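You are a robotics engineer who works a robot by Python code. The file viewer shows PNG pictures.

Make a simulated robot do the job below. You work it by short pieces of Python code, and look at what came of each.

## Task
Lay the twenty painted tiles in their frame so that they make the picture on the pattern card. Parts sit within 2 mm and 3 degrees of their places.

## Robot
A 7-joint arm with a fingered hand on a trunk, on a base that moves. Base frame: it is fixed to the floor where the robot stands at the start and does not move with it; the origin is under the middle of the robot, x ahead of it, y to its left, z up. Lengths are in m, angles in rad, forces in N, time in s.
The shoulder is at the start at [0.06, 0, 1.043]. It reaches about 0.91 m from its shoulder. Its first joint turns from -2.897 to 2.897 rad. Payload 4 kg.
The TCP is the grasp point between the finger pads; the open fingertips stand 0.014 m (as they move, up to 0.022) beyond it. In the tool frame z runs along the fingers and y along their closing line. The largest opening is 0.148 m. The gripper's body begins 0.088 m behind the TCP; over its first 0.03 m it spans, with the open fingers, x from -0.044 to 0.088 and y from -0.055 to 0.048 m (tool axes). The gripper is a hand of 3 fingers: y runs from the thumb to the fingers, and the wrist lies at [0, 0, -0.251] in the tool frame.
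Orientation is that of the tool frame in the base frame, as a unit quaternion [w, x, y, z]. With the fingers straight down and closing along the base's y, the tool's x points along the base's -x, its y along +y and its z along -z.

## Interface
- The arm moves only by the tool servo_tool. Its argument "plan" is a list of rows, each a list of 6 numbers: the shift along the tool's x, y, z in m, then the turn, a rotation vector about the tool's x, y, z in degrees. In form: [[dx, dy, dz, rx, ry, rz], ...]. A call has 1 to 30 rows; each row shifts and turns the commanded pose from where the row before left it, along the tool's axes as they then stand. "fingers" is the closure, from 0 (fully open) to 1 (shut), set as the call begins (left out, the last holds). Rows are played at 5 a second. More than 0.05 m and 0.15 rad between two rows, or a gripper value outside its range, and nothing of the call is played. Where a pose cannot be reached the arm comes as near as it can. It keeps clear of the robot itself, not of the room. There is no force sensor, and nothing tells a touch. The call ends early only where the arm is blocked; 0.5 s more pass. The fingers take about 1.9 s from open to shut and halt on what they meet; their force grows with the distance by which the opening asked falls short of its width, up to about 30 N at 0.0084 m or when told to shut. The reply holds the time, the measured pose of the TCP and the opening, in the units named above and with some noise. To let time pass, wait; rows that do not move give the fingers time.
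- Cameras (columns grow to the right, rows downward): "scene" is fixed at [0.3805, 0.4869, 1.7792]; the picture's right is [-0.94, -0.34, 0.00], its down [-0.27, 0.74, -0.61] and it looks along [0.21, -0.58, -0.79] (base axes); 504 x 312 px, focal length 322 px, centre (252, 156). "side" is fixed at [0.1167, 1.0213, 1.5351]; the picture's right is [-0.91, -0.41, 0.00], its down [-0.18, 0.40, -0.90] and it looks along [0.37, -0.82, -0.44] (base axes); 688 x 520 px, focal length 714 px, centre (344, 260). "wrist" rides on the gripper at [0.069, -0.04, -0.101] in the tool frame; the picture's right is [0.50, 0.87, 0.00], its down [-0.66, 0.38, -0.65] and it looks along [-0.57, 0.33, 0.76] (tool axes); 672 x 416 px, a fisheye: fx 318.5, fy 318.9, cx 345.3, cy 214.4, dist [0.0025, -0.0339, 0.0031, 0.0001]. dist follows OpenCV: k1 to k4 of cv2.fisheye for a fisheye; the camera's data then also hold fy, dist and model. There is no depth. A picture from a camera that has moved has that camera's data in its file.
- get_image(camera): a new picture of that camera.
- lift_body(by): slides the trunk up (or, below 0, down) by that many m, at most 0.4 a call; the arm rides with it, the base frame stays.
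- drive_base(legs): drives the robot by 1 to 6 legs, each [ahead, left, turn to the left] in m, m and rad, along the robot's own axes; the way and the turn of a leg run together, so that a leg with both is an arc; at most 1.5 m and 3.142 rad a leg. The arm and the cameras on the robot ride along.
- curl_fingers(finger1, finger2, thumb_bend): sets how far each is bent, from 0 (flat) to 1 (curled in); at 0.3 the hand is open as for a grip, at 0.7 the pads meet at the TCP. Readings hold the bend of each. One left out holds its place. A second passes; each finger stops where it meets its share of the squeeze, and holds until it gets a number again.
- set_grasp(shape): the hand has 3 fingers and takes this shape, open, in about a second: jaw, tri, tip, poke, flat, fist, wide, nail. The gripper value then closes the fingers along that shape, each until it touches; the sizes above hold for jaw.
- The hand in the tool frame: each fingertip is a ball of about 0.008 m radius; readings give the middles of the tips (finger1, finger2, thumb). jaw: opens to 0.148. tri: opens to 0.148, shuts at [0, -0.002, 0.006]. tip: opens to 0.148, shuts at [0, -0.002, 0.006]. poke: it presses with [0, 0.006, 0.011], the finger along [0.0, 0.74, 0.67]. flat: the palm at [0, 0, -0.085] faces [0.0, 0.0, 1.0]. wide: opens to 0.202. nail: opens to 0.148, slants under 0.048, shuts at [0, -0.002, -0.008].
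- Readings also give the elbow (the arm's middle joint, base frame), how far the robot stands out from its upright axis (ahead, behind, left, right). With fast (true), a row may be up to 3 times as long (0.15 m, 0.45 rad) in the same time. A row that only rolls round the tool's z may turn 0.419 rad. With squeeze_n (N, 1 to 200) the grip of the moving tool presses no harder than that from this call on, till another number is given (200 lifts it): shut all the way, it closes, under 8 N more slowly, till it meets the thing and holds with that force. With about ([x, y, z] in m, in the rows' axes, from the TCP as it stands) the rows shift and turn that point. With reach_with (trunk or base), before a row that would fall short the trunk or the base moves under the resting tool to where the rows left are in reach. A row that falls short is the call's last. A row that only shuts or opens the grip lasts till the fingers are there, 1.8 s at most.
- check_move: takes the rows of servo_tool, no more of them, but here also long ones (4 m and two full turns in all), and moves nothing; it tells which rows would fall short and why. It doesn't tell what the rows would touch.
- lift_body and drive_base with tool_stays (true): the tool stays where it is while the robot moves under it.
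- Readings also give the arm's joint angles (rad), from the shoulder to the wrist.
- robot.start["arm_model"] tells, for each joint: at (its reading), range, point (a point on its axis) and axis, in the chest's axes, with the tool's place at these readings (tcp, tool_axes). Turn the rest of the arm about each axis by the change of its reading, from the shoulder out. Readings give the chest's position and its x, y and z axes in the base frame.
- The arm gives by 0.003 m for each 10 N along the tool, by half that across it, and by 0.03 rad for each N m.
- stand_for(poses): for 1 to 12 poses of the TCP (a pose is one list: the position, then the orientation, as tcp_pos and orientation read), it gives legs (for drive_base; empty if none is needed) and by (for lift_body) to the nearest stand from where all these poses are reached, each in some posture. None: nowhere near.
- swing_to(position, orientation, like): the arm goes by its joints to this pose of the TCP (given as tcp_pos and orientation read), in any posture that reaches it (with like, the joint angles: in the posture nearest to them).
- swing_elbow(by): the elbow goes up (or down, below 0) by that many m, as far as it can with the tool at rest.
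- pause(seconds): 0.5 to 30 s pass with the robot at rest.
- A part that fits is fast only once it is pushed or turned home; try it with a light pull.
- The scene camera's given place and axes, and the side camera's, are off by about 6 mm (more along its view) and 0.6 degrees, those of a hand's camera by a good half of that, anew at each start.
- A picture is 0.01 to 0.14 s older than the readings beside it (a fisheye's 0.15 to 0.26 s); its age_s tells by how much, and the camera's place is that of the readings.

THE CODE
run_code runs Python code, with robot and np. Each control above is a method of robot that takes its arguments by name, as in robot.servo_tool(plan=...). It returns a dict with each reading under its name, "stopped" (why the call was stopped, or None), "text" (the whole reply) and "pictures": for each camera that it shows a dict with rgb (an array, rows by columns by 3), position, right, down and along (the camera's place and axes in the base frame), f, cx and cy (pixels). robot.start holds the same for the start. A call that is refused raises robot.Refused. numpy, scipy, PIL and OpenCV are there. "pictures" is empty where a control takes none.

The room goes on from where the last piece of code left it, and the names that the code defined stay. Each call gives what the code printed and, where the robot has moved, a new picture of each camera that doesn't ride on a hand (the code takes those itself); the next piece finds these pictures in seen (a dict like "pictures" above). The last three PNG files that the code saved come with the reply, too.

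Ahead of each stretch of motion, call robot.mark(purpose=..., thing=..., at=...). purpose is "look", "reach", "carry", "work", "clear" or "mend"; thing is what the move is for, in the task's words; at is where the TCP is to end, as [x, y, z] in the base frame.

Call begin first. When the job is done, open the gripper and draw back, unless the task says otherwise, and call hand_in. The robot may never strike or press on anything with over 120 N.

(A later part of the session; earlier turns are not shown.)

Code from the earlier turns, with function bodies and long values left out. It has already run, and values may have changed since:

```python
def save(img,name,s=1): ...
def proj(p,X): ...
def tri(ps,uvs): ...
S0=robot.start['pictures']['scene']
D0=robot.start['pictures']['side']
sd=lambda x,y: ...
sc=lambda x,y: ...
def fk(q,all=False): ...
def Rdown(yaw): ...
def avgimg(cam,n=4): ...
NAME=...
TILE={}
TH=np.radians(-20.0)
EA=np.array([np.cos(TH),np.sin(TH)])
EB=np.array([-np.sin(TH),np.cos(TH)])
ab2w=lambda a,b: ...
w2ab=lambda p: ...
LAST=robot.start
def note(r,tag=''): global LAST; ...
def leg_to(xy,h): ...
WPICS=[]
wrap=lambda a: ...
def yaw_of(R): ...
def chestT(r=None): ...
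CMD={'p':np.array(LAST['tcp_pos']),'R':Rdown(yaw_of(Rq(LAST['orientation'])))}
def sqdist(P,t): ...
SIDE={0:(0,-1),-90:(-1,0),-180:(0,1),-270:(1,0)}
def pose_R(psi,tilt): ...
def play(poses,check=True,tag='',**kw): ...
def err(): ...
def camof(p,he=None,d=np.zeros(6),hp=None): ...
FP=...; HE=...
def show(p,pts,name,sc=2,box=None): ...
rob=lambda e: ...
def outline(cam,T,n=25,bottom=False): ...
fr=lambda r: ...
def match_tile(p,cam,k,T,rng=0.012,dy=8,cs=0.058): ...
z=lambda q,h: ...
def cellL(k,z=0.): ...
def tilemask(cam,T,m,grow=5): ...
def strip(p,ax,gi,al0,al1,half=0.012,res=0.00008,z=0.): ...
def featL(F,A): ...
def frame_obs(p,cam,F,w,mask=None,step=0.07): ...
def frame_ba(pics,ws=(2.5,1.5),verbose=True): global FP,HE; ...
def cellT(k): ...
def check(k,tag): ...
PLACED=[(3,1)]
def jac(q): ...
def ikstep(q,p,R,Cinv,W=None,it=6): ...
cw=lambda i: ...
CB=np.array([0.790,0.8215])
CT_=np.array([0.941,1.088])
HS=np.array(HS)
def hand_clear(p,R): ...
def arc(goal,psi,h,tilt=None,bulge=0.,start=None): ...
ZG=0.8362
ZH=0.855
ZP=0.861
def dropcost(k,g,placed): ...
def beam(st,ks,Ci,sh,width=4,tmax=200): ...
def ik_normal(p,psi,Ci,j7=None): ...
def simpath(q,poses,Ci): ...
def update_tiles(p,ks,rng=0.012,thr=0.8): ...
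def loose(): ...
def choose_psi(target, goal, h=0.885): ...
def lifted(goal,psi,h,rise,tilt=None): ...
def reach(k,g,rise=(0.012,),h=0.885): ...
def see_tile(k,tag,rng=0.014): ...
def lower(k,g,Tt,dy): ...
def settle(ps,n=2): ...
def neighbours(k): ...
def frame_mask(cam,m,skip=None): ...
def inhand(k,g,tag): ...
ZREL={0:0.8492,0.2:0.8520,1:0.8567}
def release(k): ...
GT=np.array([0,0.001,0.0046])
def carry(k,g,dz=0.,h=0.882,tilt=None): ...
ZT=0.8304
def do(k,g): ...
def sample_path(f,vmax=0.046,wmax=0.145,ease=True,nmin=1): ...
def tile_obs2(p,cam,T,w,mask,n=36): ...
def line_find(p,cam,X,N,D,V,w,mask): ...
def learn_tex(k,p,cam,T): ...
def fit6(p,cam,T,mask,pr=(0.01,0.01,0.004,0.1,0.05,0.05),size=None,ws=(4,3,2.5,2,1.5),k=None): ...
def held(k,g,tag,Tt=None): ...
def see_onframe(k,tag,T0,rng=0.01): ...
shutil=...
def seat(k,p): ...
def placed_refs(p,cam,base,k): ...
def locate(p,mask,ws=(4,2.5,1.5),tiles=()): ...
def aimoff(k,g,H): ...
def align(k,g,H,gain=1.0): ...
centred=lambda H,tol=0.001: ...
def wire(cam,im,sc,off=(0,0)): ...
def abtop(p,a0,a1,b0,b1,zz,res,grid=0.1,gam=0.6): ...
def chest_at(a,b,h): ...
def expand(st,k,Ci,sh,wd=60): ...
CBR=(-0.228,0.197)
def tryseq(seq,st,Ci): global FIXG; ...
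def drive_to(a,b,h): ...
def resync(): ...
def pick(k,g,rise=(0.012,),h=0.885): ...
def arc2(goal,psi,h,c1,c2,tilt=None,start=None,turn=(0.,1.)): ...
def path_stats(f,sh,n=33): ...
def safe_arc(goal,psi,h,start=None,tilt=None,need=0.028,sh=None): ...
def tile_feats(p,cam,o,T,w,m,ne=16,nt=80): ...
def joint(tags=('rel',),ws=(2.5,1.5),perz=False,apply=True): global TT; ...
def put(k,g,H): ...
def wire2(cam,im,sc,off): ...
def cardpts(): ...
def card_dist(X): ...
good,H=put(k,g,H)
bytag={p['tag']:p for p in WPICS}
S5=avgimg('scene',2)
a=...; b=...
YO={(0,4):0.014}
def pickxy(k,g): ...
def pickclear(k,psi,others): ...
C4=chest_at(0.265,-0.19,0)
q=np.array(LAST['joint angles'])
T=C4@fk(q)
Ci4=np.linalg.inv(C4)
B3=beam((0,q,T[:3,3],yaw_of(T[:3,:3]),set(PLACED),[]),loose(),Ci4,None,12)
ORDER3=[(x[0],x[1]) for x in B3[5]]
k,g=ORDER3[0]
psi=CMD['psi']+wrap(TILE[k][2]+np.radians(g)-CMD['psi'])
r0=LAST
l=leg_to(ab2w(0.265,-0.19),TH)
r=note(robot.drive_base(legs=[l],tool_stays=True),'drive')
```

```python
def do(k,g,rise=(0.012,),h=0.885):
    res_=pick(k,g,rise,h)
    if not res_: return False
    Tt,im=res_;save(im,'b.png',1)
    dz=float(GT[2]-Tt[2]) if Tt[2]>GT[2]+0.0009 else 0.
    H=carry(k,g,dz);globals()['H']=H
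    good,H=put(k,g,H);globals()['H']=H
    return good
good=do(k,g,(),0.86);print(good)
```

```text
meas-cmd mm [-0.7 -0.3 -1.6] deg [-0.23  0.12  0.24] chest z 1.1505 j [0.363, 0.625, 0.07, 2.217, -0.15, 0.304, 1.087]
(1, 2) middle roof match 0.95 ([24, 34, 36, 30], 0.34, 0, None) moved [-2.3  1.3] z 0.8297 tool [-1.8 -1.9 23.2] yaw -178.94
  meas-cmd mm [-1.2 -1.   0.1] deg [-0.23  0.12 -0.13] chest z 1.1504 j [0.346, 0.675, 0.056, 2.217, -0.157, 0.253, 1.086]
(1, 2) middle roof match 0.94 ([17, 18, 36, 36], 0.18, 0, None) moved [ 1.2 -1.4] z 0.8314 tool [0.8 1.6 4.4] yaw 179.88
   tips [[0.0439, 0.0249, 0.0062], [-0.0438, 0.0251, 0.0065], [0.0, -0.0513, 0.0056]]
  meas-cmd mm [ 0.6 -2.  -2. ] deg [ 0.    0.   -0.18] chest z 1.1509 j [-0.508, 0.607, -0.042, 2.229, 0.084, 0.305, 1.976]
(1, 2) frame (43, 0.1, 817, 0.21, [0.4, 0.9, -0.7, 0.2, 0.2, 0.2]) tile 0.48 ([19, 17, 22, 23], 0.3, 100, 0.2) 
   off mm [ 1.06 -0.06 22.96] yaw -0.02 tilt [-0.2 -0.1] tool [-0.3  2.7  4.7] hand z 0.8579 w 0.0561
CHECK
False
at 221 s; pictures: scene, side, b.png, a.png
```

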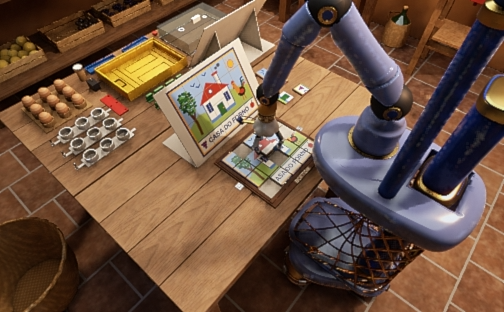

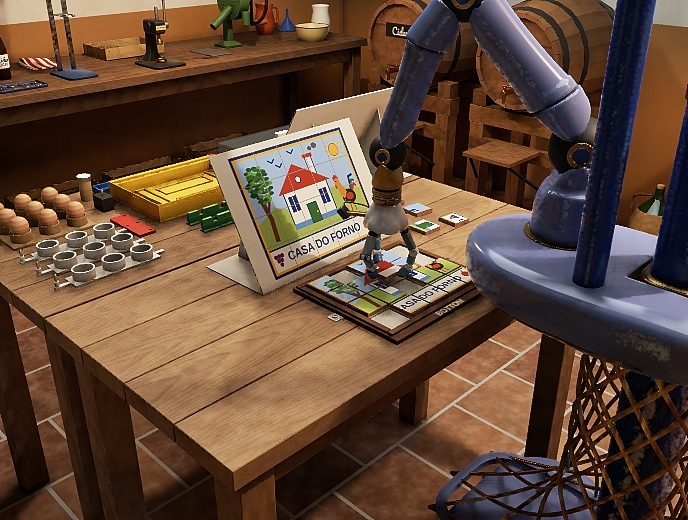

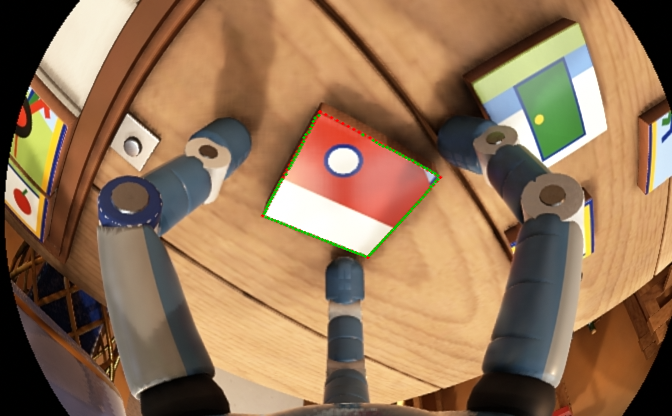

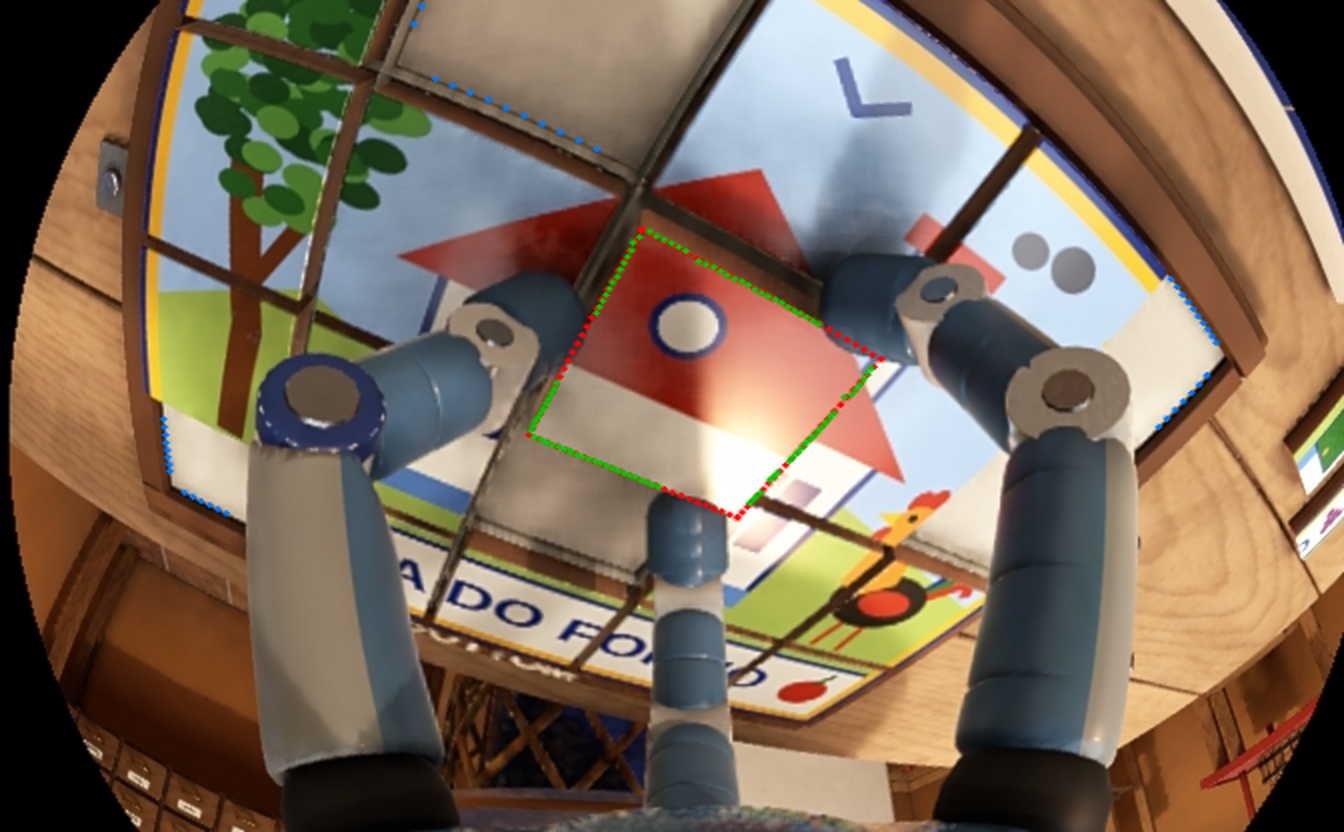

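```python
CMD['p']=CMD['p']+[0,-0.0008,-0.0022]
_held=held
def held(k,g,tag,Tt=None):
    H=_held(k,g,tag,Tt);e=H['Tt']-[0,YO.get(k,0.001)+0.002,0.0046]
    H['ok']=LAST['width']>0.04 and abs(e[0])<0.002 and abs(e[1])<0.004 and abs(e[2])<0.002 and np.hypot(*H['T'][4:])<0.045
    return H
H['ok']=True
good,H=put(k,g,H);print(good)
if good:
    shutil.copy('a.png','c.png');k,g=ORDER3[1];good=do(k,g);print(good)
```

```text
meas-cmd mm [0.9 0.8 0.5] deg [ 0.   0.  -0.2] chest z 1.1508 j [-0.513, 0.609, -0.044, 2.229, 0.084, 0.304, 1.981]
(1, 2) frame (41, 0.08, 834, 0.21, [0.1, 0.1, -0.3, 0.2, -0.6, 0.5]) tile 0.5 ([21, 15, 21, 26], 0.31, 103, 0.19) 
   off mm [-0.03  1.34 22.82] yaw 0.41 tilt [-0.  -0.2] tool [0.  2.9 4.6] hand z 0.8576 w 0.0563
   aim error [-0.03  0.14]
(1, 2) frame (16, 0.14, 855, 0.22, [0.1, -0.2, -0.2, 0.6, -0.6, 0.3]) tile 0.64 ([30, 33, 36, 33], 0.2, 104, 0.2) 
   off mm [-0.62 -0.07  9.45] yaw -0.38 tilt [0.1 0.6] tool [-0.7  4.2 17.8] hand z 0.8575
   t 222.6 SEATED
   seat (array([-0.03,  0.3 ]), np.float64(-0.31))
True
  meas-cmd mm [-0.9  0.3  3. ] deg [-0.31  0.18  0.24] chest z 1.1506 j [0.257, 0.759, -0.024, 1.861, 0.021, 0.52, 1.323]
(2, 2) door match 0.77 ([36, 36, 36, 36], 0.11, 0, None) moved [-2.1 -0.3] z 0.8319 tool [-2.1 -0.  25.2] yaw 90.34
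  meas-cmd mm [-1.1  0.   2. ] deg [-0.32  0.18 -0.1 ] chest z 1.1506 j [0.255, 0.805, -0.026, 1.861, 0.026, 0.475, 1.321]
(2, 2) door match 0.64 ([36, 36, 36, 36], 0.15, 0, None) moved [-0.3  0.9] z 0.831 tool [0.1 1.2 5.1] yaw 90.29
   tips [[0.0439, 0.0246, 0.0057], [-0.0435, 0.0247, 0.0064], [0.0004, -0.0497, 0.006]]
  meas-cmd mm [-1.7  0.3  0.1] deg [-0.07  0.09 -0.03] chest z 1.1506 j [-0.41, 0.536, 0.169, 2.423, -0.428, 0.211, 0.986]
(2, 2) frame (27, 0.08, 926, 0.2, [0.5, 0.5, -0.0, -1.2, -0.4, 0.5]) tile 0.9 ([25, 20, 22, 9], 0.4, 156, 0.13) 
   off mm [-1.61  0.2  25.09] yaw -0.13 tilt [-0.1  1.2] tool [-0.3  2.   5. ] hand z 0.8604 w 0.057
  meas-cmd mm [ 0.2  0.5 -0.1] deg [-0.07  0.09 -0.17] chest z 1.1506 j [-0.417, 0.546, 0.159, 2.419, -0.431, 0.201, 0.986]
(2, 2) frame (28, 0.09, 921, 0.21, [-0.8, -0.0, 0.1, -0.5, 0.1, 0.6]) tile 0.9 ([25, 20, 23, 16], 0.35, 148, 0.13) 
   off mm [-0.75 -0.48 21.69] yaw -0.01 tilt [-0.1  1.1] tool [-0.3  2.   5.2] hand z 0.8571 w 0.057
   aim error [ 0.45 -0.48]
(2, 2) frame (23, 0.12, 989, 0.22, [-0.9, -0.2, 0.2, -0.9, 0.4, 0.7]) tile 0.9 ([33, 25, 36, 36], 0.18, 162, 0.13) 
   off mm [-0.13 -0.26  9.88] yaw 0.38 tilt [-0.3 -0.1] tool [-0.1  2.6 16.8] hand z 0.857
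   t 233.9 SEATED
   seat (array([-0.33,  0.08]), np.float64(0.38))
True
at 234 s; pictures: scene, side, c.png, b.png, a.png
```

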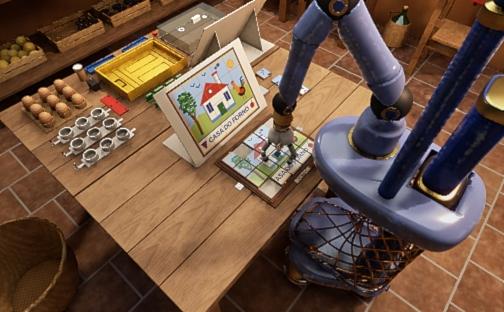

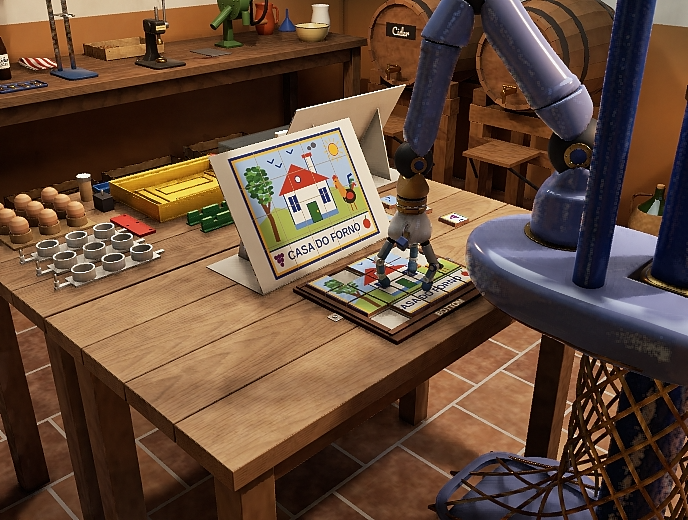

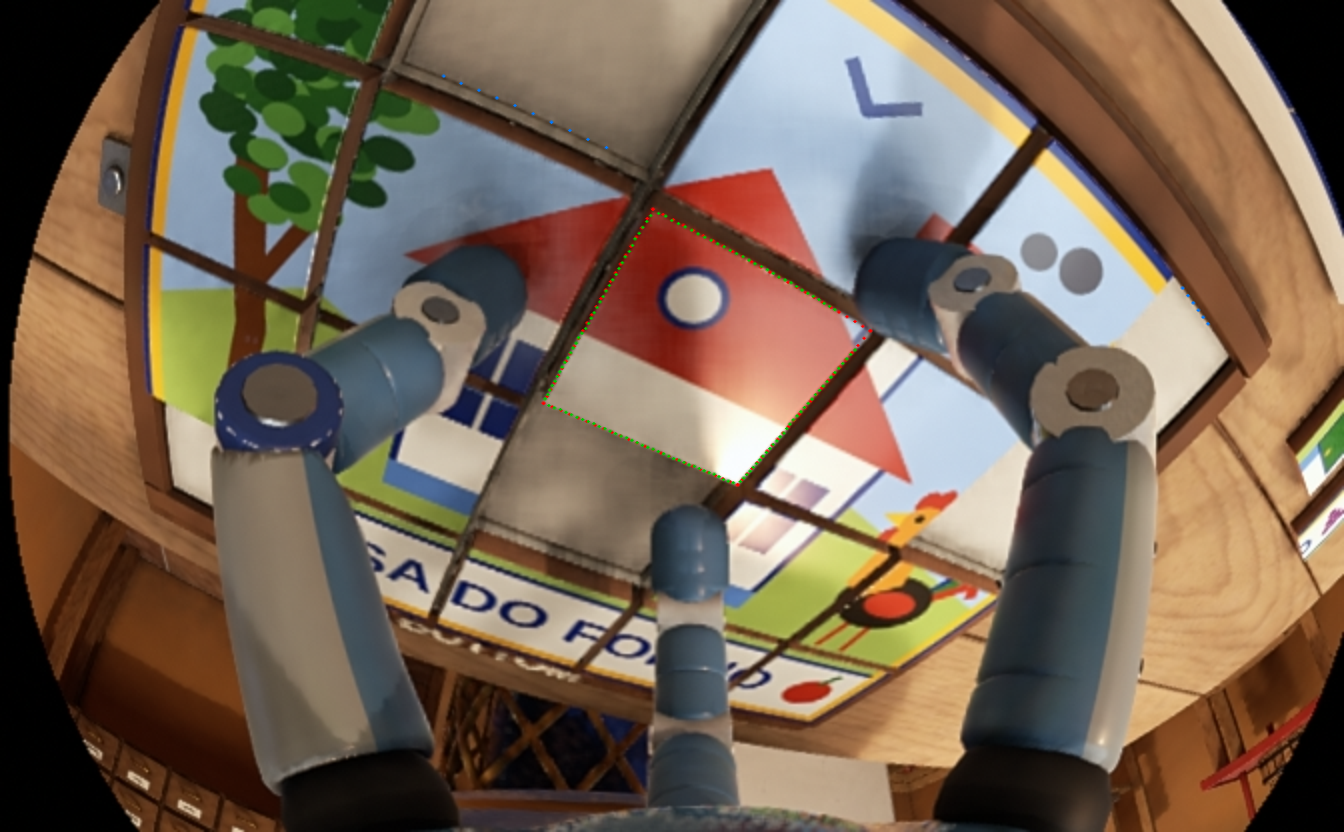

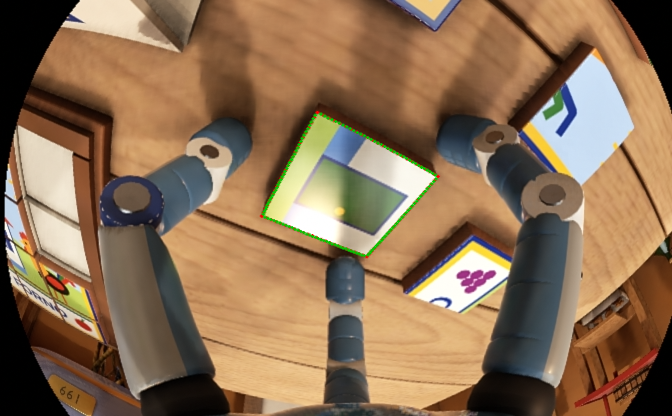

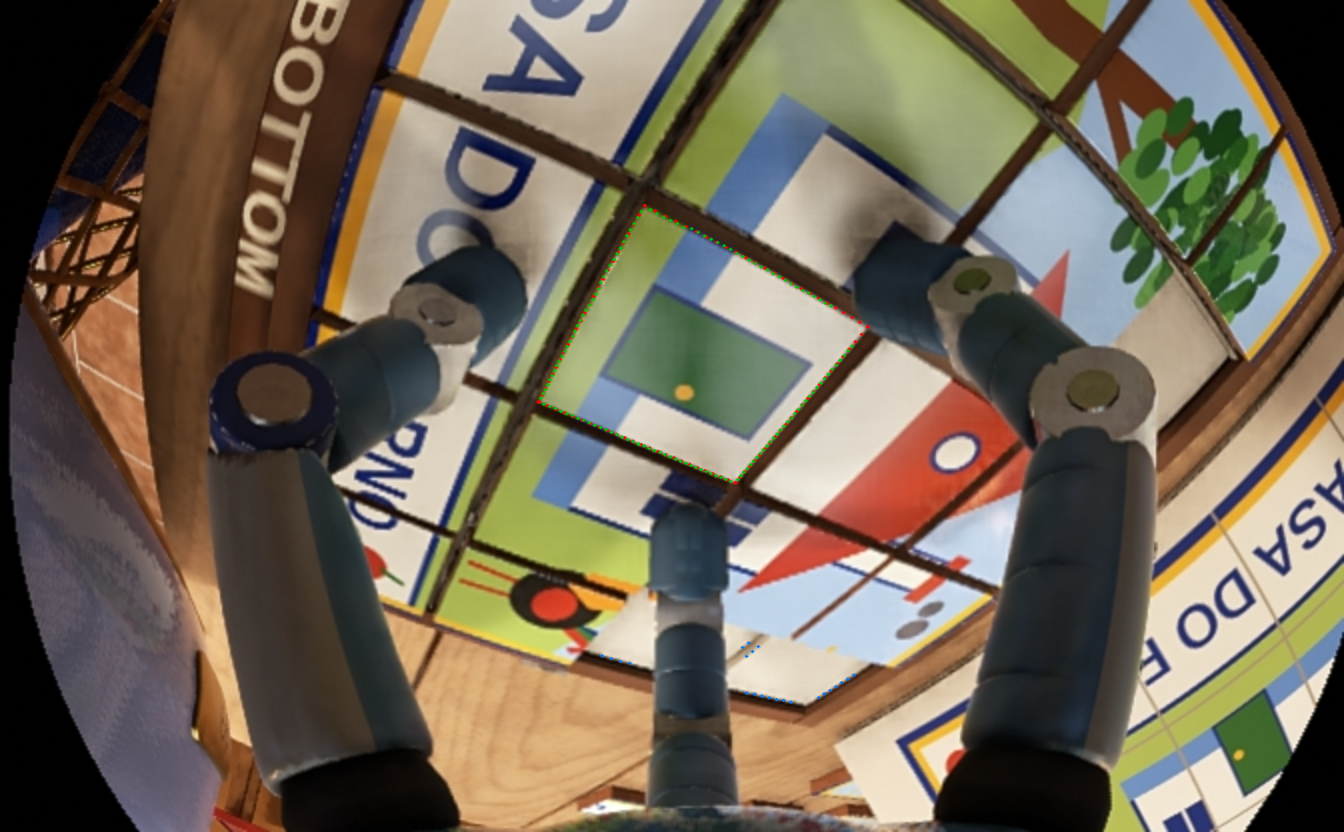

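```python
good=do((3,0),0)
```

```text
meas-cmd mm [-0.5 -0.6  2.5] deg [-0.1  -0.06  0.16] chest z 1.1507 j [0.756, 0.82, 0.351, 1.803, -0.468, 0.595, -0.037]
(3, 0) grapes match 0.92 ([35, 36, 36, 35], 0.08, 0, None) moved [-1.6  2.2] z 0.8313 tool [ 2.5 -2.3 25.3] yaw -0.19
  meas-cmd mm [-1.1 -0.4  1.8] deg [-0.29 -0.19  0.03] chest z 1.1507 j [0.733, 0.857, 0.321, 1.812, -0.482, 0.546, -0.012]
(3, 0) grapes match 0.92 ([36, 36, 36, 35], 0.08, 0, None) moved [ 0.6 -0.4] z 0.8307 tool [-0.3  1.5  5.2] yaw 0.19
   tips [[0.0427, 0.0249, 0.0054], [-0.0432, 0.0254, 0.0062], [-0.0001, -0.0496, 0.005]]
  meas-cmd mm [ 0.1  0.4 -0.9] deg [-0.11  0.02 -0.18] chest z 1.1502 j [-0.436, 0.675, 0.586, 2.278, -0.935, 0.45, 0.241]
(3, 0) frame (22, 0.09, 441, 0.2, [-0.1, -0.8, 0.2, -1.7, 0.2, 0.8]) tile 0.91 ([17, 35, 24, 28], 0.09, 266, 0.12) 
   off mm [ 0.4   1.73 25.25] yaw 0.05 tilt [-0.9  0.5] tool [-0.3  4.8  4.6] hand z 0.8601 w 0.054
  meas-cmd mm [ 0.2  0.3 -0.3] deg [-0.11  0.02 -0.13] chest z 1.1502 j [-0.445, 0.679, 0.569, 2.286, -0.951, 0.433, 0.253]
(3, 0) frame (18, 0.06, 418, 0.2, [0.0, -0.3, -0.1, -0.7, 0.3, -0.2]) tile 0.91 ([15, 35, 24, 28], 0.08, 268, 0.11) 
   off mm [ 0.28 -1.28 21.88] yaw 0.38 tilt [-1.   0.4] tool [-0.2  4.9  4.7] hand z 0.8568 w 0.0541
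   aim error [ 0.28 -0.08]
(3, 0) frame (8, 0.04, 404, 0.2, [-0.1, -0.3, 0.1, -0.9, 0.4, 0.3]) tile 0.92 ([36, 32, 27, 35], 0.08, 286, 0.12) 
   off mm [-0.06 -0.07 10.42] yaw 0.05 tilt [ 0.  -0.1] tool [ 0.2  6.3 16.5] hand z 0.8572
   t 246.0 SEATED
   seat (array([-0.11, -0.1 ]), np.float64(0.05))
at 246 s; pictures: scene, side, b.png, a.png
```

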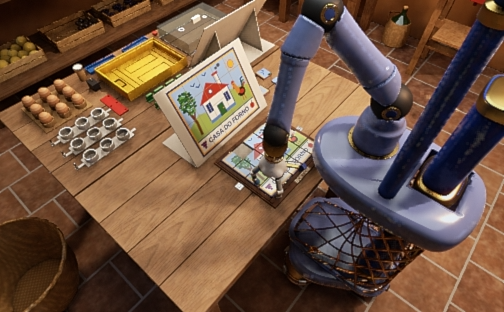

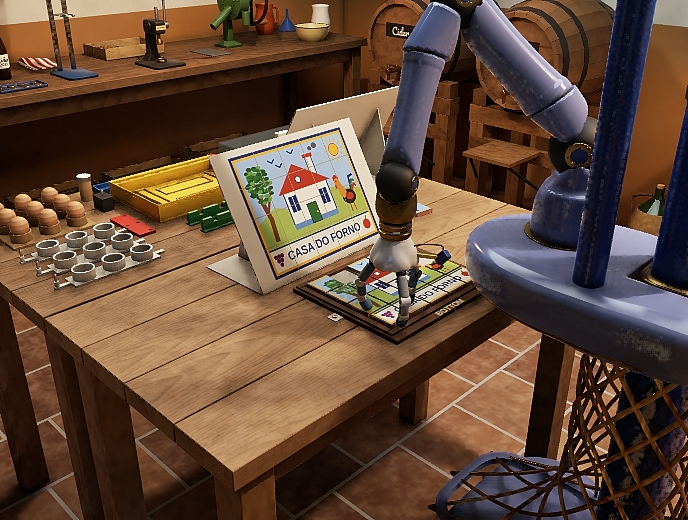

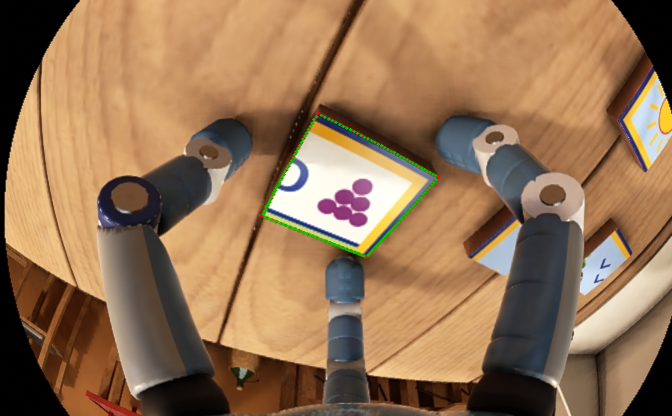

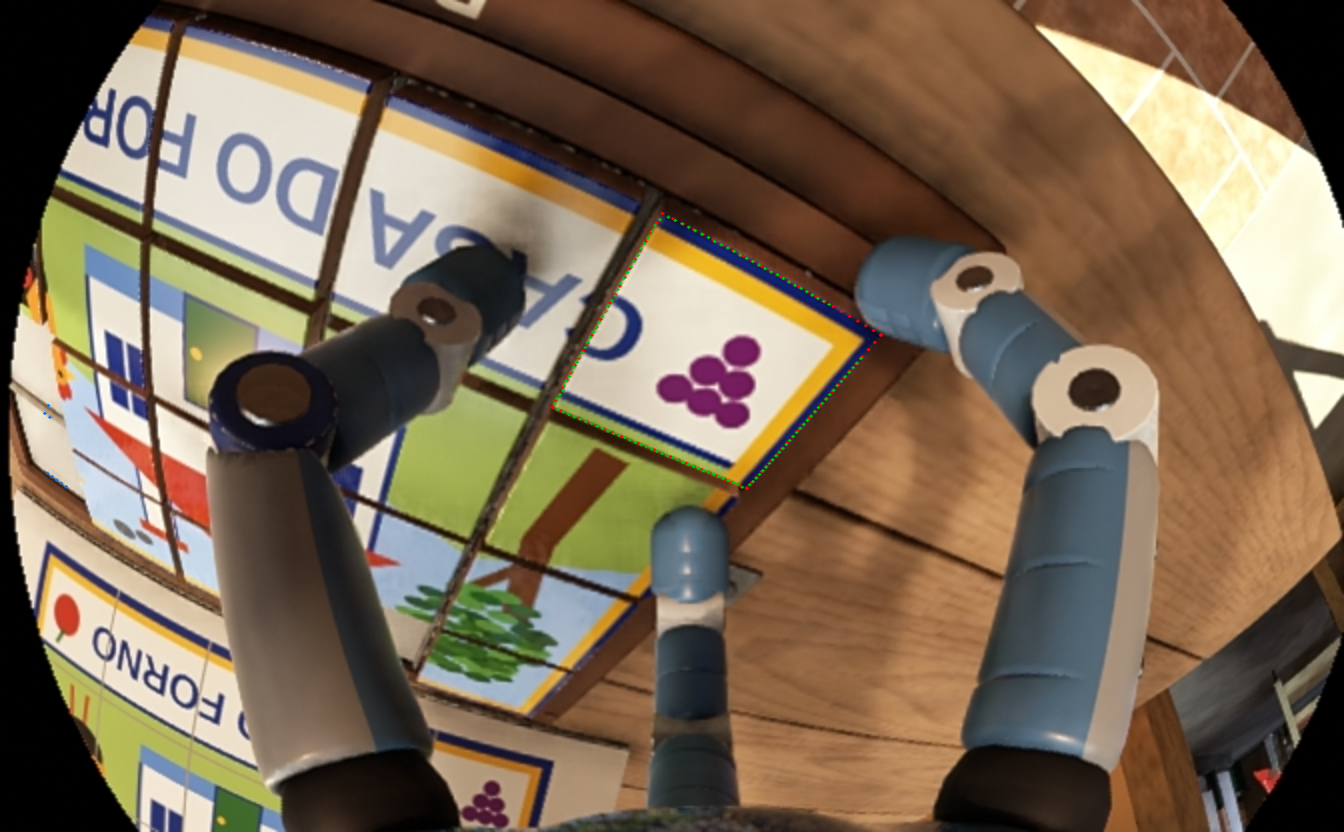

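```python
good=do((0,1),-90)
```

```text
meas-cmd mm [-1.8 -1.7  0.8] deg [-0.33  0.08  0.12] chest z 1.1496 j [0.541, 1.335, 0.67, 0.778, -0.714, 1.19, -1.511]
(0, 1) two birds match 0.94 ([35, 35, 36, 36], 0.1, 0, None) moved [-3.4  0.8] z 0.8302 tool [ 2.9  0.9 25.2] yaw 89.52
  meas-cmd mm [-0.7 -0.7  1.1] deg [-0.33  0.08 -0.01] chest z 1.1496 j [0.541, 1.36, 0.656, 0.791, -0.717, 1.154, -1.497]
(0, 1) two birds match 0.94 ([36, 35, 36, 31], 0.13, 0, None) moved [0.3 0.2] z 0.8308 tool [ 0.3 -0.   4.7] yaw 90.01
   tips [[0.0432, 0.0255, 0.0064], [-0.0431, 0.0242, 0.0065], [0.0003, -0.0506, 0.0062]]
  meas-cmd mm [-0.3 -1.  -0.1] deg [-0.2   0.28  0.13] chest z 1.15 j [-0.291, 0.744, 0.295, 1.932, -0.407, 0.529, 0.878]
(0, 1) frame (15, 0.1, 731, 0.19, [-0.6, 0.9, -1.0, -0.1, -1.2, -1.9]) tile 0.81 ([34, 18, 20, 13], 0.24, 157, 0.13) 
   off mm [-0.81 -0.04 24.55] yaw 0.06 tilt [-0.8  0.4] tool [-0.5  2.3  5. ] hand z 0.8599 w 0.057
  meas-cmd mm [ 2.2 -0.4  0.3] deg [-0.2   0.28  0.19] chest z 1.15 j [-0.297, 0.75, 0.29, 1.932, -0.408, 0.522, 0.881]
(0, 1) frame (14, 0.1, 728, 0.2, [-1.3, 0.7, 0.2, 0.1, -0.5, -0.6]) tile 0.8 ([35, 14, 19, 13], 0.22, 158, 0.14) 
   off mm [-0.8  -0.42 21.87] yaw 0.16 tilt [-0.8  0. ] tool [-0.4  2.2  5.1] hand z 0.8572 w 0.0567
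   aim error [ 0.4  -0.42]
(0, 1) frame (16, 0.12, 733, 0.19, [-1.1, 1.1, 0.1, -0.1, -0.4, -0.6]) tile 0.82 ([33, 18, 32, 36], 0.21, 155, 0.18) 
   off mm [-0.06 -0.44  9.47] yaw 0.31 tilt [-0.6 -0.5] tool [-0.9  2.8 17.2] hand z 0.8569
   t 258.9 SEATED
   seat (array([-0.38,  0.26]), np.float64(0.32))
at 259 s; pictures: scene, side, b.png, a.png
```

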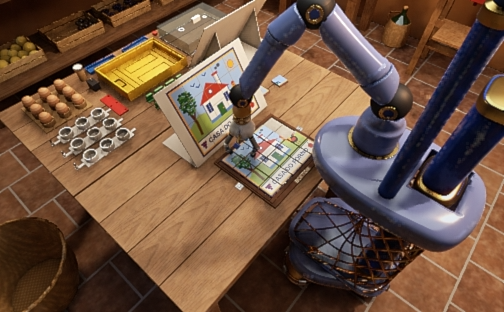

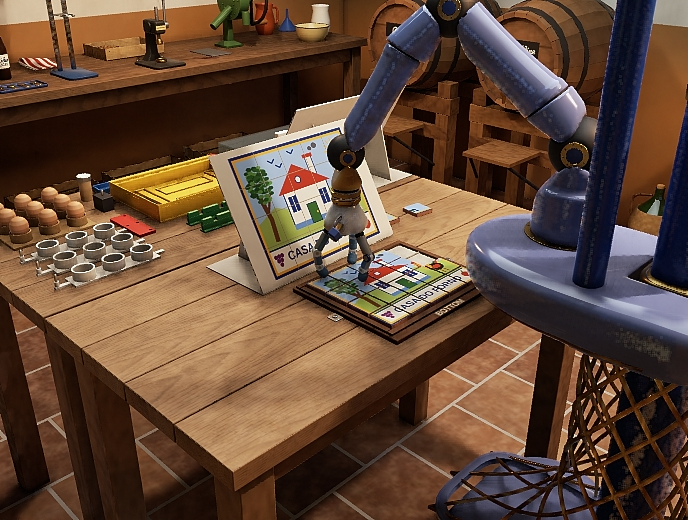

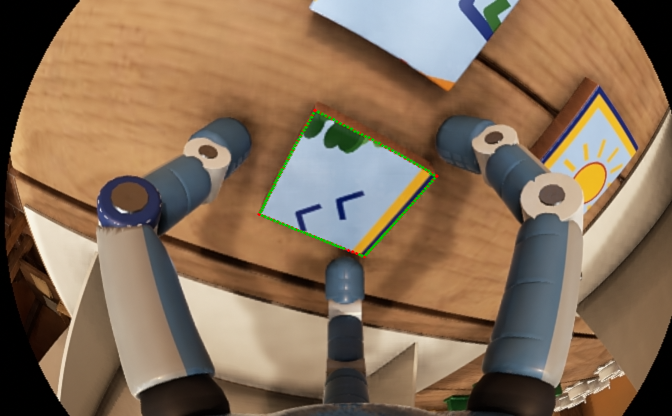

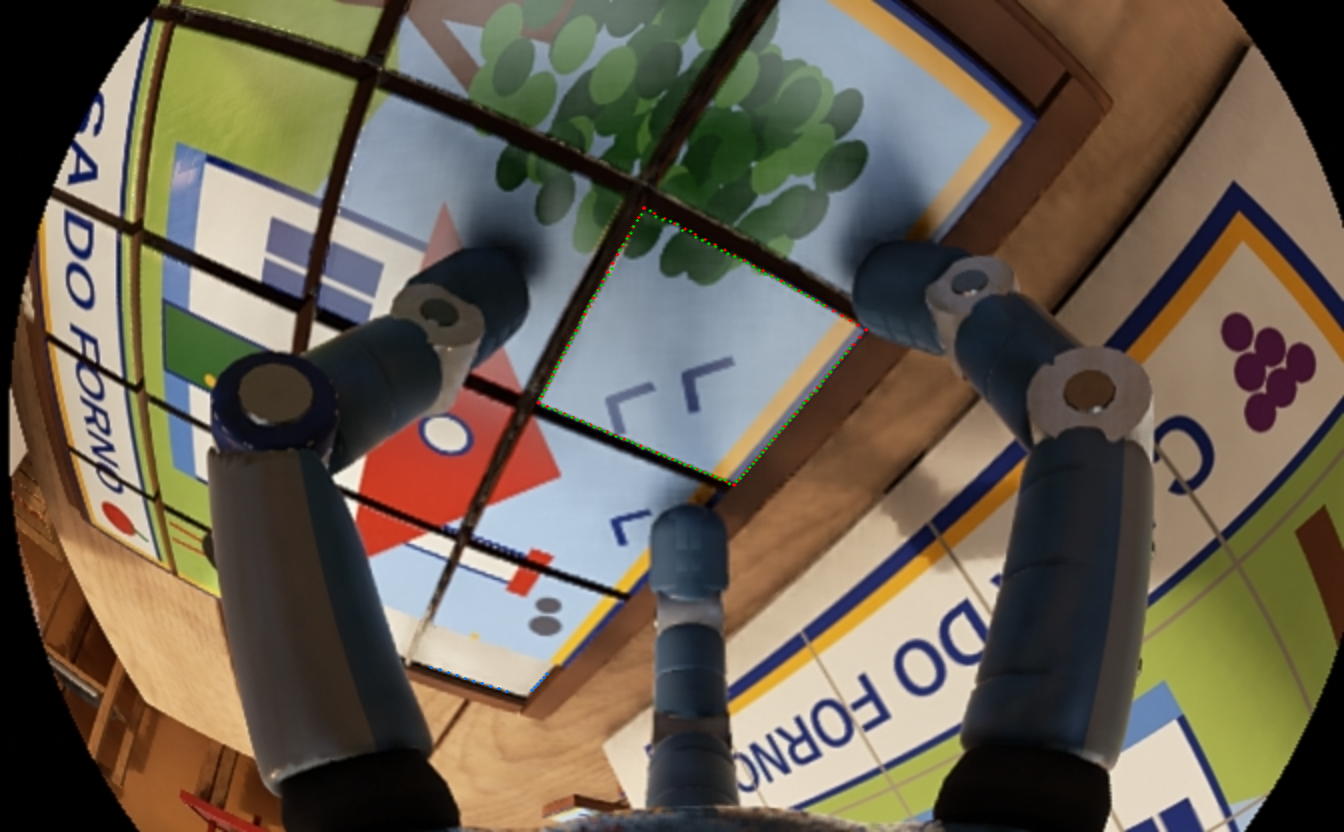

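```python
good=do((1,4),0)
```

```text
meas-cmd mm [ 0.6 -1.   0.3] deg [-0.12  0.2  -0.17] chest z 1.1495 j [0.574, 1.012, 0.333, 1.36, -0.389, 0.834, 0.005]
(1, 4) rooster tail match 0.83 ([35, 36, 35, 33], 0.14, 0, None) moved [-1.1  1.1] z 0.8296 tool [ 1.1 -2.9 25.3] yaw 0.35
  meas-cmd mm [-1.7 -1.2  0.9] deg [-0.22  0.13 -0.01] chest z 1.1495 j [0.571, 1.042, 0.321, 1.372, -0.4, 0.791, 0.003]
(1, 4) rooster tail match 0.81 ([36, 33, 33, 36], 0.13, 0, None) moved [-0.5 -0.4] z 0.83 tool [0.7 1.7 4.9] yaw -0.25
   tips [[0.0424, 0.0251, 0.0061], [-0.0442, 0.0249, 0.0059], [0.0001, -0.0498, 0.006]]
  meas-cmd mm [0.9 0.8 0.6] deg [-0.32  0.17  0.18] chest z 1.1501 j [0.4, 0.639, 0.571, 2.361, -1.005, 0.398, -0.518]
(1, 4) frame (19, 0.12, 682, 0.21, [-0.3, -1.3, 0.1, 2.8, 1.8, -1.8]) tile 0.88 ([19, 29, 24, 29], 0.18, 105, 0.06) 
   off mm [ 1.59  0.75 25.66] yaw 0.16 tilt [-1.3  1.2] tool [-0.2  3.9  4.8] hand z 0.8608 w 0.0552
  meas-cmd mm [0.1 0.1 0.1] deg [-0.32  0.17  0.09] chest z 1.1501 j [0.389, 0.642, 0.552, 2.367, -1.023, 0.384, -0.503]
(1, 4) frame (19, 0.14, 695, 0.2, [0.4, 0.2, -0.3, 0.1, 0.1, 1.0]) tile 0.88 ([19, 30, 24, 29], 0.19, 105, 0.06) 
   off mm [-0.19 -1.19 22.14] yaw 0.14 tilt [-1.4  1.1] tool [-0.2  3.9  4.8] hand z 0.8573 w 0.0552
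   aim error [-0.19  0.01]
(1, 4) frame (21, 0.09, 636, 0.21, [0.4, 0.0, -0.7, -0.2, -0.0, 1.4]) tile 0.89 ([35, 32, 28, 36], 0.1, 111, 0.07) 
   off mm [-0.05  0.5  10.16] yaw -0.01 tilt [-0.1 -0. ] tool [-0.2  5.6 16.2] hand z 0.8566
   t 271.3 SEATED
   seat (array([-0.22,  0.41]), np.float64(-0.01))
at 271 s; pictures: scene, side, b.png, a.png
```

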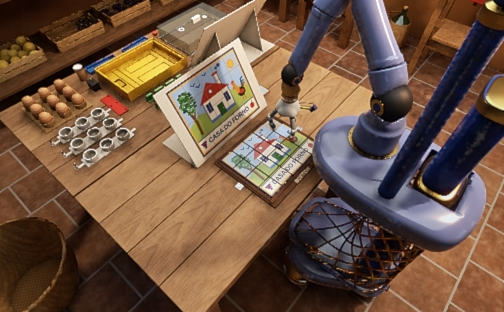

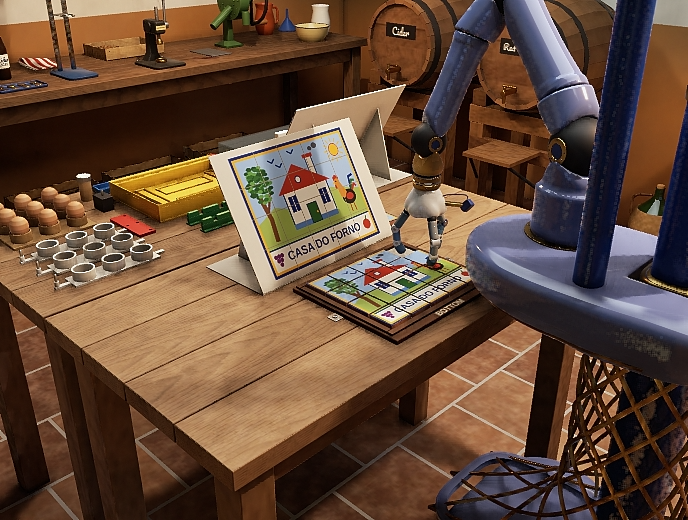

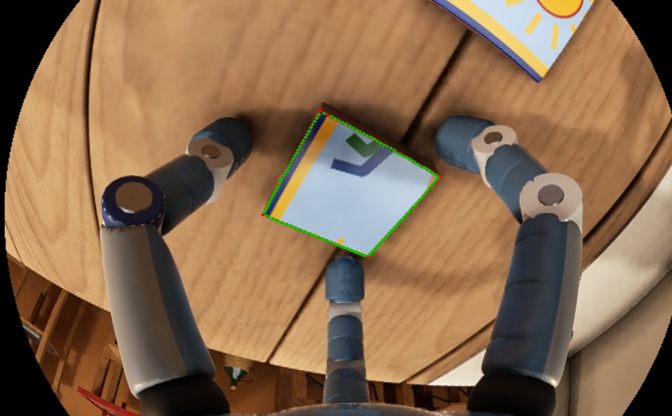

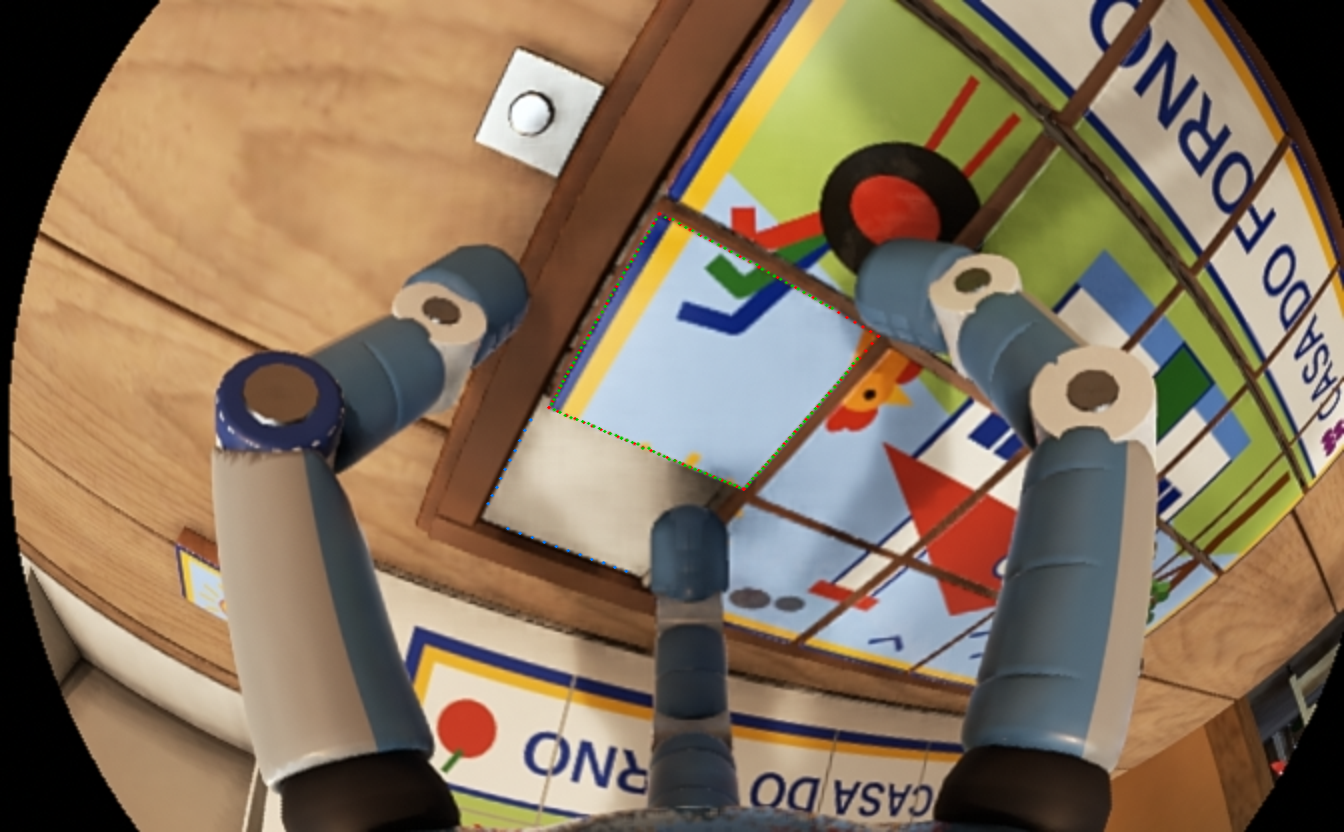

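```python
print(HS.shape, ZREL, ZH, ZG, ZP, TILE[(0,4)], w2ab(TILE[(0,4)][:2]))
```

```text
(25, 4) {0: 0.8492, 0.2: 0.852, 1: 0.8567} 0.855 0.8362 0.861 [ 0.717  -0.558  -1.9548] [ 0.8646 -0.2791]
at 271 s; pictures: none, as the robot has not moved
```

```python
k=(0,4);g=-270
print(CB,CT_,CBR)
psi=TILE[k][2]+np.radians(g);print('psi rel',np.degrees(wrap(psi-FP['th'])),'now',np.degrees(CMD['psi']-FP['th']))
for yo in (0.001,0.006,0.010,0.014,0.018):
    xy=TILE[k][:2]-(Rdown(psi)@[0,yo,0])[:2]
    out=[]
    for zz in (ZG,ZH,0.885):
        X=np.r_[xy,zz]+HS[:,:3]@Rdown(psi).T;d=card_dist(X)-HS[:,3];out.append((round(d.min()*1000,1),int(d.argmin())))
    print(yo,out)
# card's right edge drawn in pictures
def cardedge():
    pts=[]
    for s in np.linspace(0,1,40):
        a,zz=CB+(CT_-CB)*s
        b=CBR[0]
        a2=a-0.03*(b+0.1);b2=b+0.03*(a-0.79)
        pts.append(np.r_[EA*a2+EB*b2,zz])
    return np.array(pts)
ims=[]
for tag in ('hov01','hov14','dn14','rel14'):
    p=[x for x in WPICS if x['tag']==tag][-1];cam=camof(p)
    ims.append(show(p,[(proj(cam,cardedge()),(255,0,0)),(outline(cam,np.r_[TILE[k][:2],ZT,TILE[k][2],0,0]),(0,255,0))],None,1))
ims=[np.array(i) for i in ims]
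save(np.vstack([np.hstack(ims[:2]),np.hstack(ims[2:])]),'a.png',1)
```

```text
[0.79   0.8215] [0.941 1.088] (-0.228, 0.197)
psi rel -1.6705604576984832 now -0.15880896954642187
0.001 [(np.float64(5.4), 18), (np.float64(5.5), 18), (np.float64(8.8), 18)]
0.006 [(np.float64(10.4), 18), (np.float64(10.5), 18), (np.float64(13.6), 18)]
0.01 [(np.float64(14.3), 18), (np.float64(14.5), 18), (np.float64(17.4), 18)]
0.014 [(np.float64(18.3), 18), (np.float64(18.5), 18), (np.float64(21.3), 18)]
0.018 [(np.float64(22.3), 18), (np.float64(22.4), 18), (np.float64(25.1), 18)]
at 271 s; pictures: a.png
```

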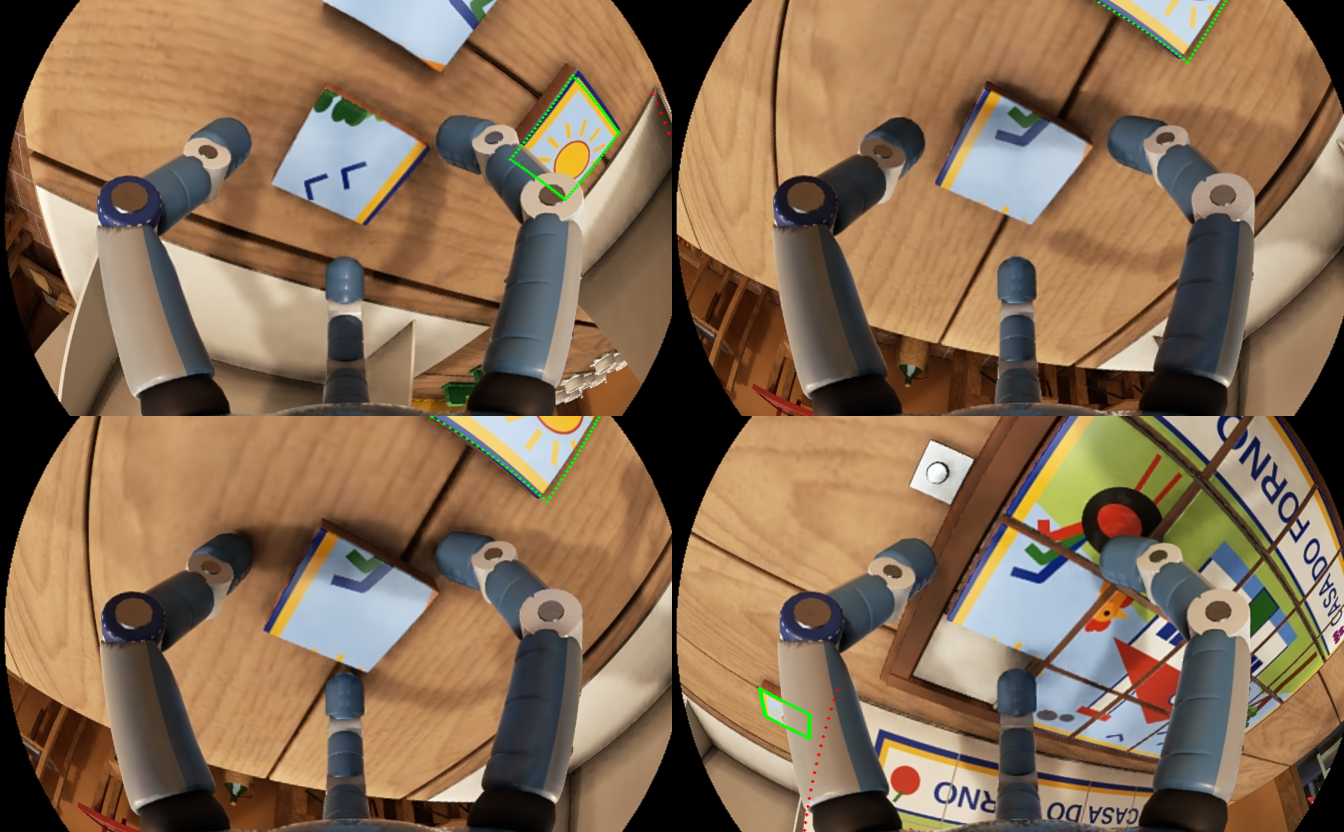

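```python
k=(0,4);g=-270
goal=np.r_[pickxy(k,g),ZH];psi=choose_psi(TILE[k][2]+np.radians(g),goal,0.885)
poses=settle(lifted(goal,psi,0.885,(0.012,)))
cl=[hand_clear(p,pose_R(a,t)) for p,a,t in poses]
print(np.degrees(psi-FP['th']),(np.array(cl)*1000).round(1));print(np.array([np.r_[w2ab(p[:2]),p[2]] for p,a,t in poses]).round(3))
assert min(cl)>0.017
robot.mark(purpose='reach',thing=NAME[k]+' tile',at=[float(goal[0]),float(goal[1]),ZG])
play(poses,fingers=fr(0.0505));err()
ok,T,Tt,dy,p,im=see_tile(k,'hov04');cam=camof(p)
save(show(p,[(proj(cam,cardedge()),(255,0,0)),(outline(cam,T),(0,255,0))],None,2),'a.png',1)
```

```text
-1.6705604576984483 [107.7 101.8  76.7  53.1  30.1  27.2  37.7  27.4  18.8  18.5  18.5  18.5]
[[ 0.637 -0.154  0.869]
 [ 0.651 -0.163  0.883]
 [ 0.683 -0.196  0.886]
 [ 0.711 -0.231  0.886]
 [ 0.74  -0.266  0.885]
 [ 0.774 -0.295  0.883]
 [ 0.817 -0.306  0.879]
 [ 0.852 -0.299  0.871]
 [ 0.864 -0.293  0.86 ]
 [ 0.864 -0.293  0.855]
 [ 0.864 -0.293  0.855]
 [ 0.864 -0.293  0.855]]
  meas-cmd mm [-0.1  0.1  1.4] deg [-0.2   0.16 -0.15] chest z 1.1497 j [0.611, 1.091, 0.688, 1.407, -0.785, 0.927, -1.239]
(0, 4) sun match 0.85 ([36, 36, 31, 25], 0.06, 0, None) moved [-3.1  0.5] z 0.8305 tool [ 3.7 13.9 25.6] yaw -92.22
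at 274 s; pictures: scene, side, a.png
```

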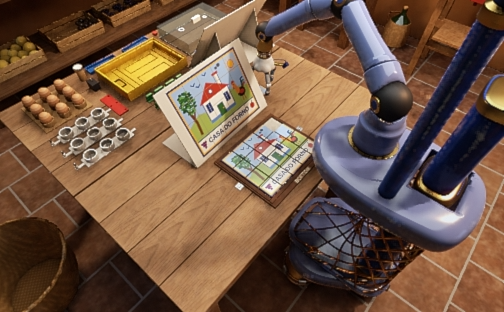

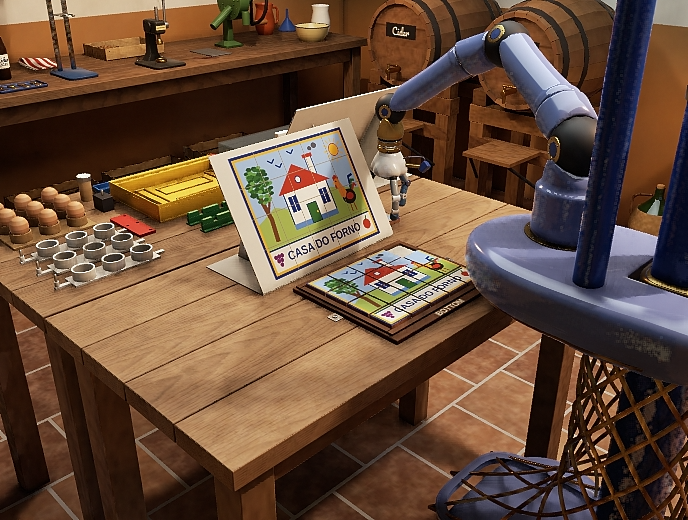

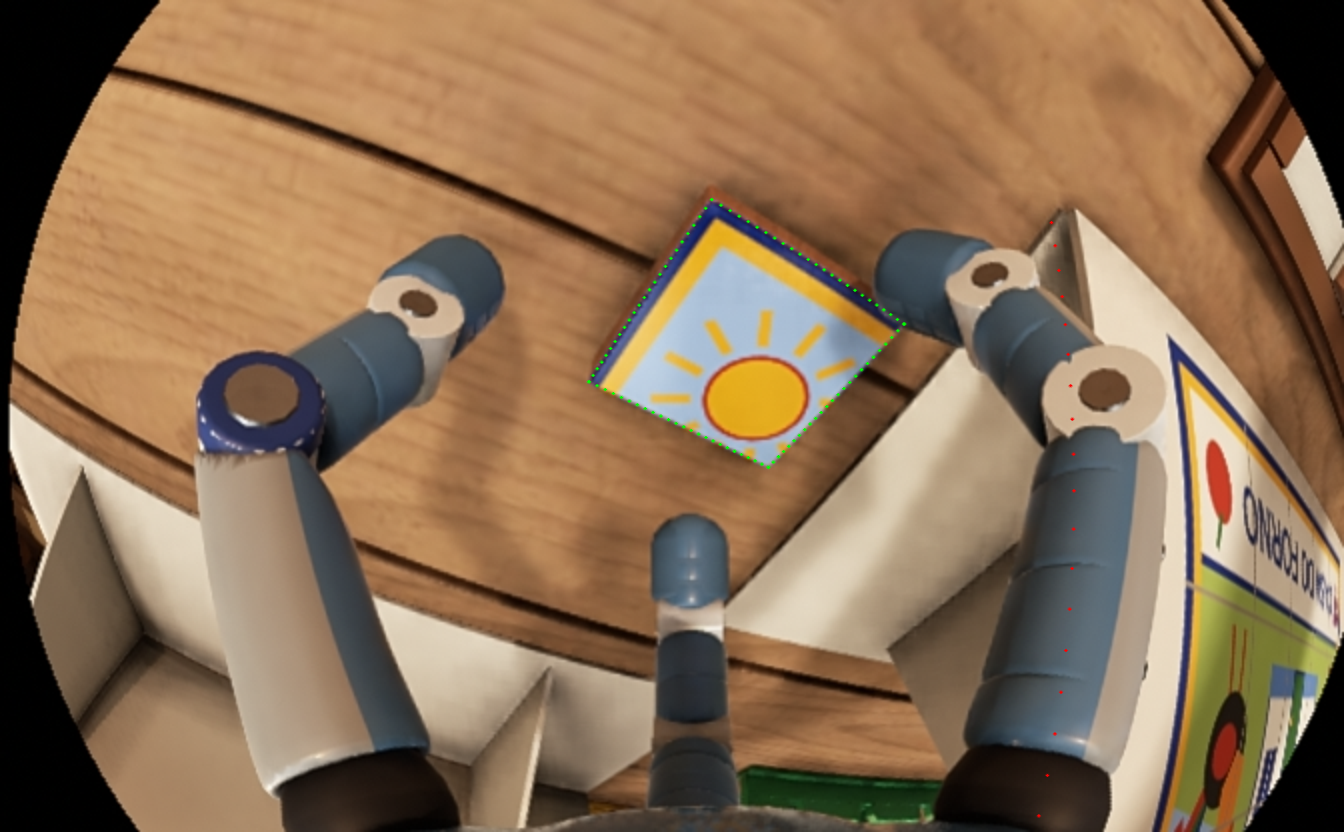

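```python
GT0=GT.copy();GT=np.array([0,0.013,0.0046]);YO[k]=0.013
da=wrap(dy+np.radians(g));ps=CMD['psi']+da;gl=CMD['p']+CMD['R']@Tt-pose_R(ps,CMD['tilt'])@GT
print('clear',hand_clear(gl,pose_R(ps,CMD['tilt'])));assert hand_clear(gl,pose_R(ps,CMD['tilt']))>0.015
ok,T,Tt,dy,p,im2=lower(k,g,Tt,dy);print(ok,LAST['fingertips'])
if ok: learn_tex(k,p,camof(p),T)
save(im2,'a.png',2)
```

```text
clear 0.017070515329606364
  meas-cmd mm [-0.4 -0.4  0.6] deg [-0.22  0.05  0.09] chest z 1.1497 j [0.599, 1.115, 0.656, 1.419, -0.794, 0.883, -1.19]
(0, 4) sun match 0.87 ([36, 36, 34, 31], 0.06, 0, None) moved [0.5 0.8] z 0.8303 tool [-0.1 13.1  4.5] yaw -90.02
True [[0.0434, 0.0242, 0.0053], [-0.0442, 0.0249, 0.0057], [-0.0003, -0.0499, 0.0063]]
at 275 s; pictures: scene, side, a.png
```

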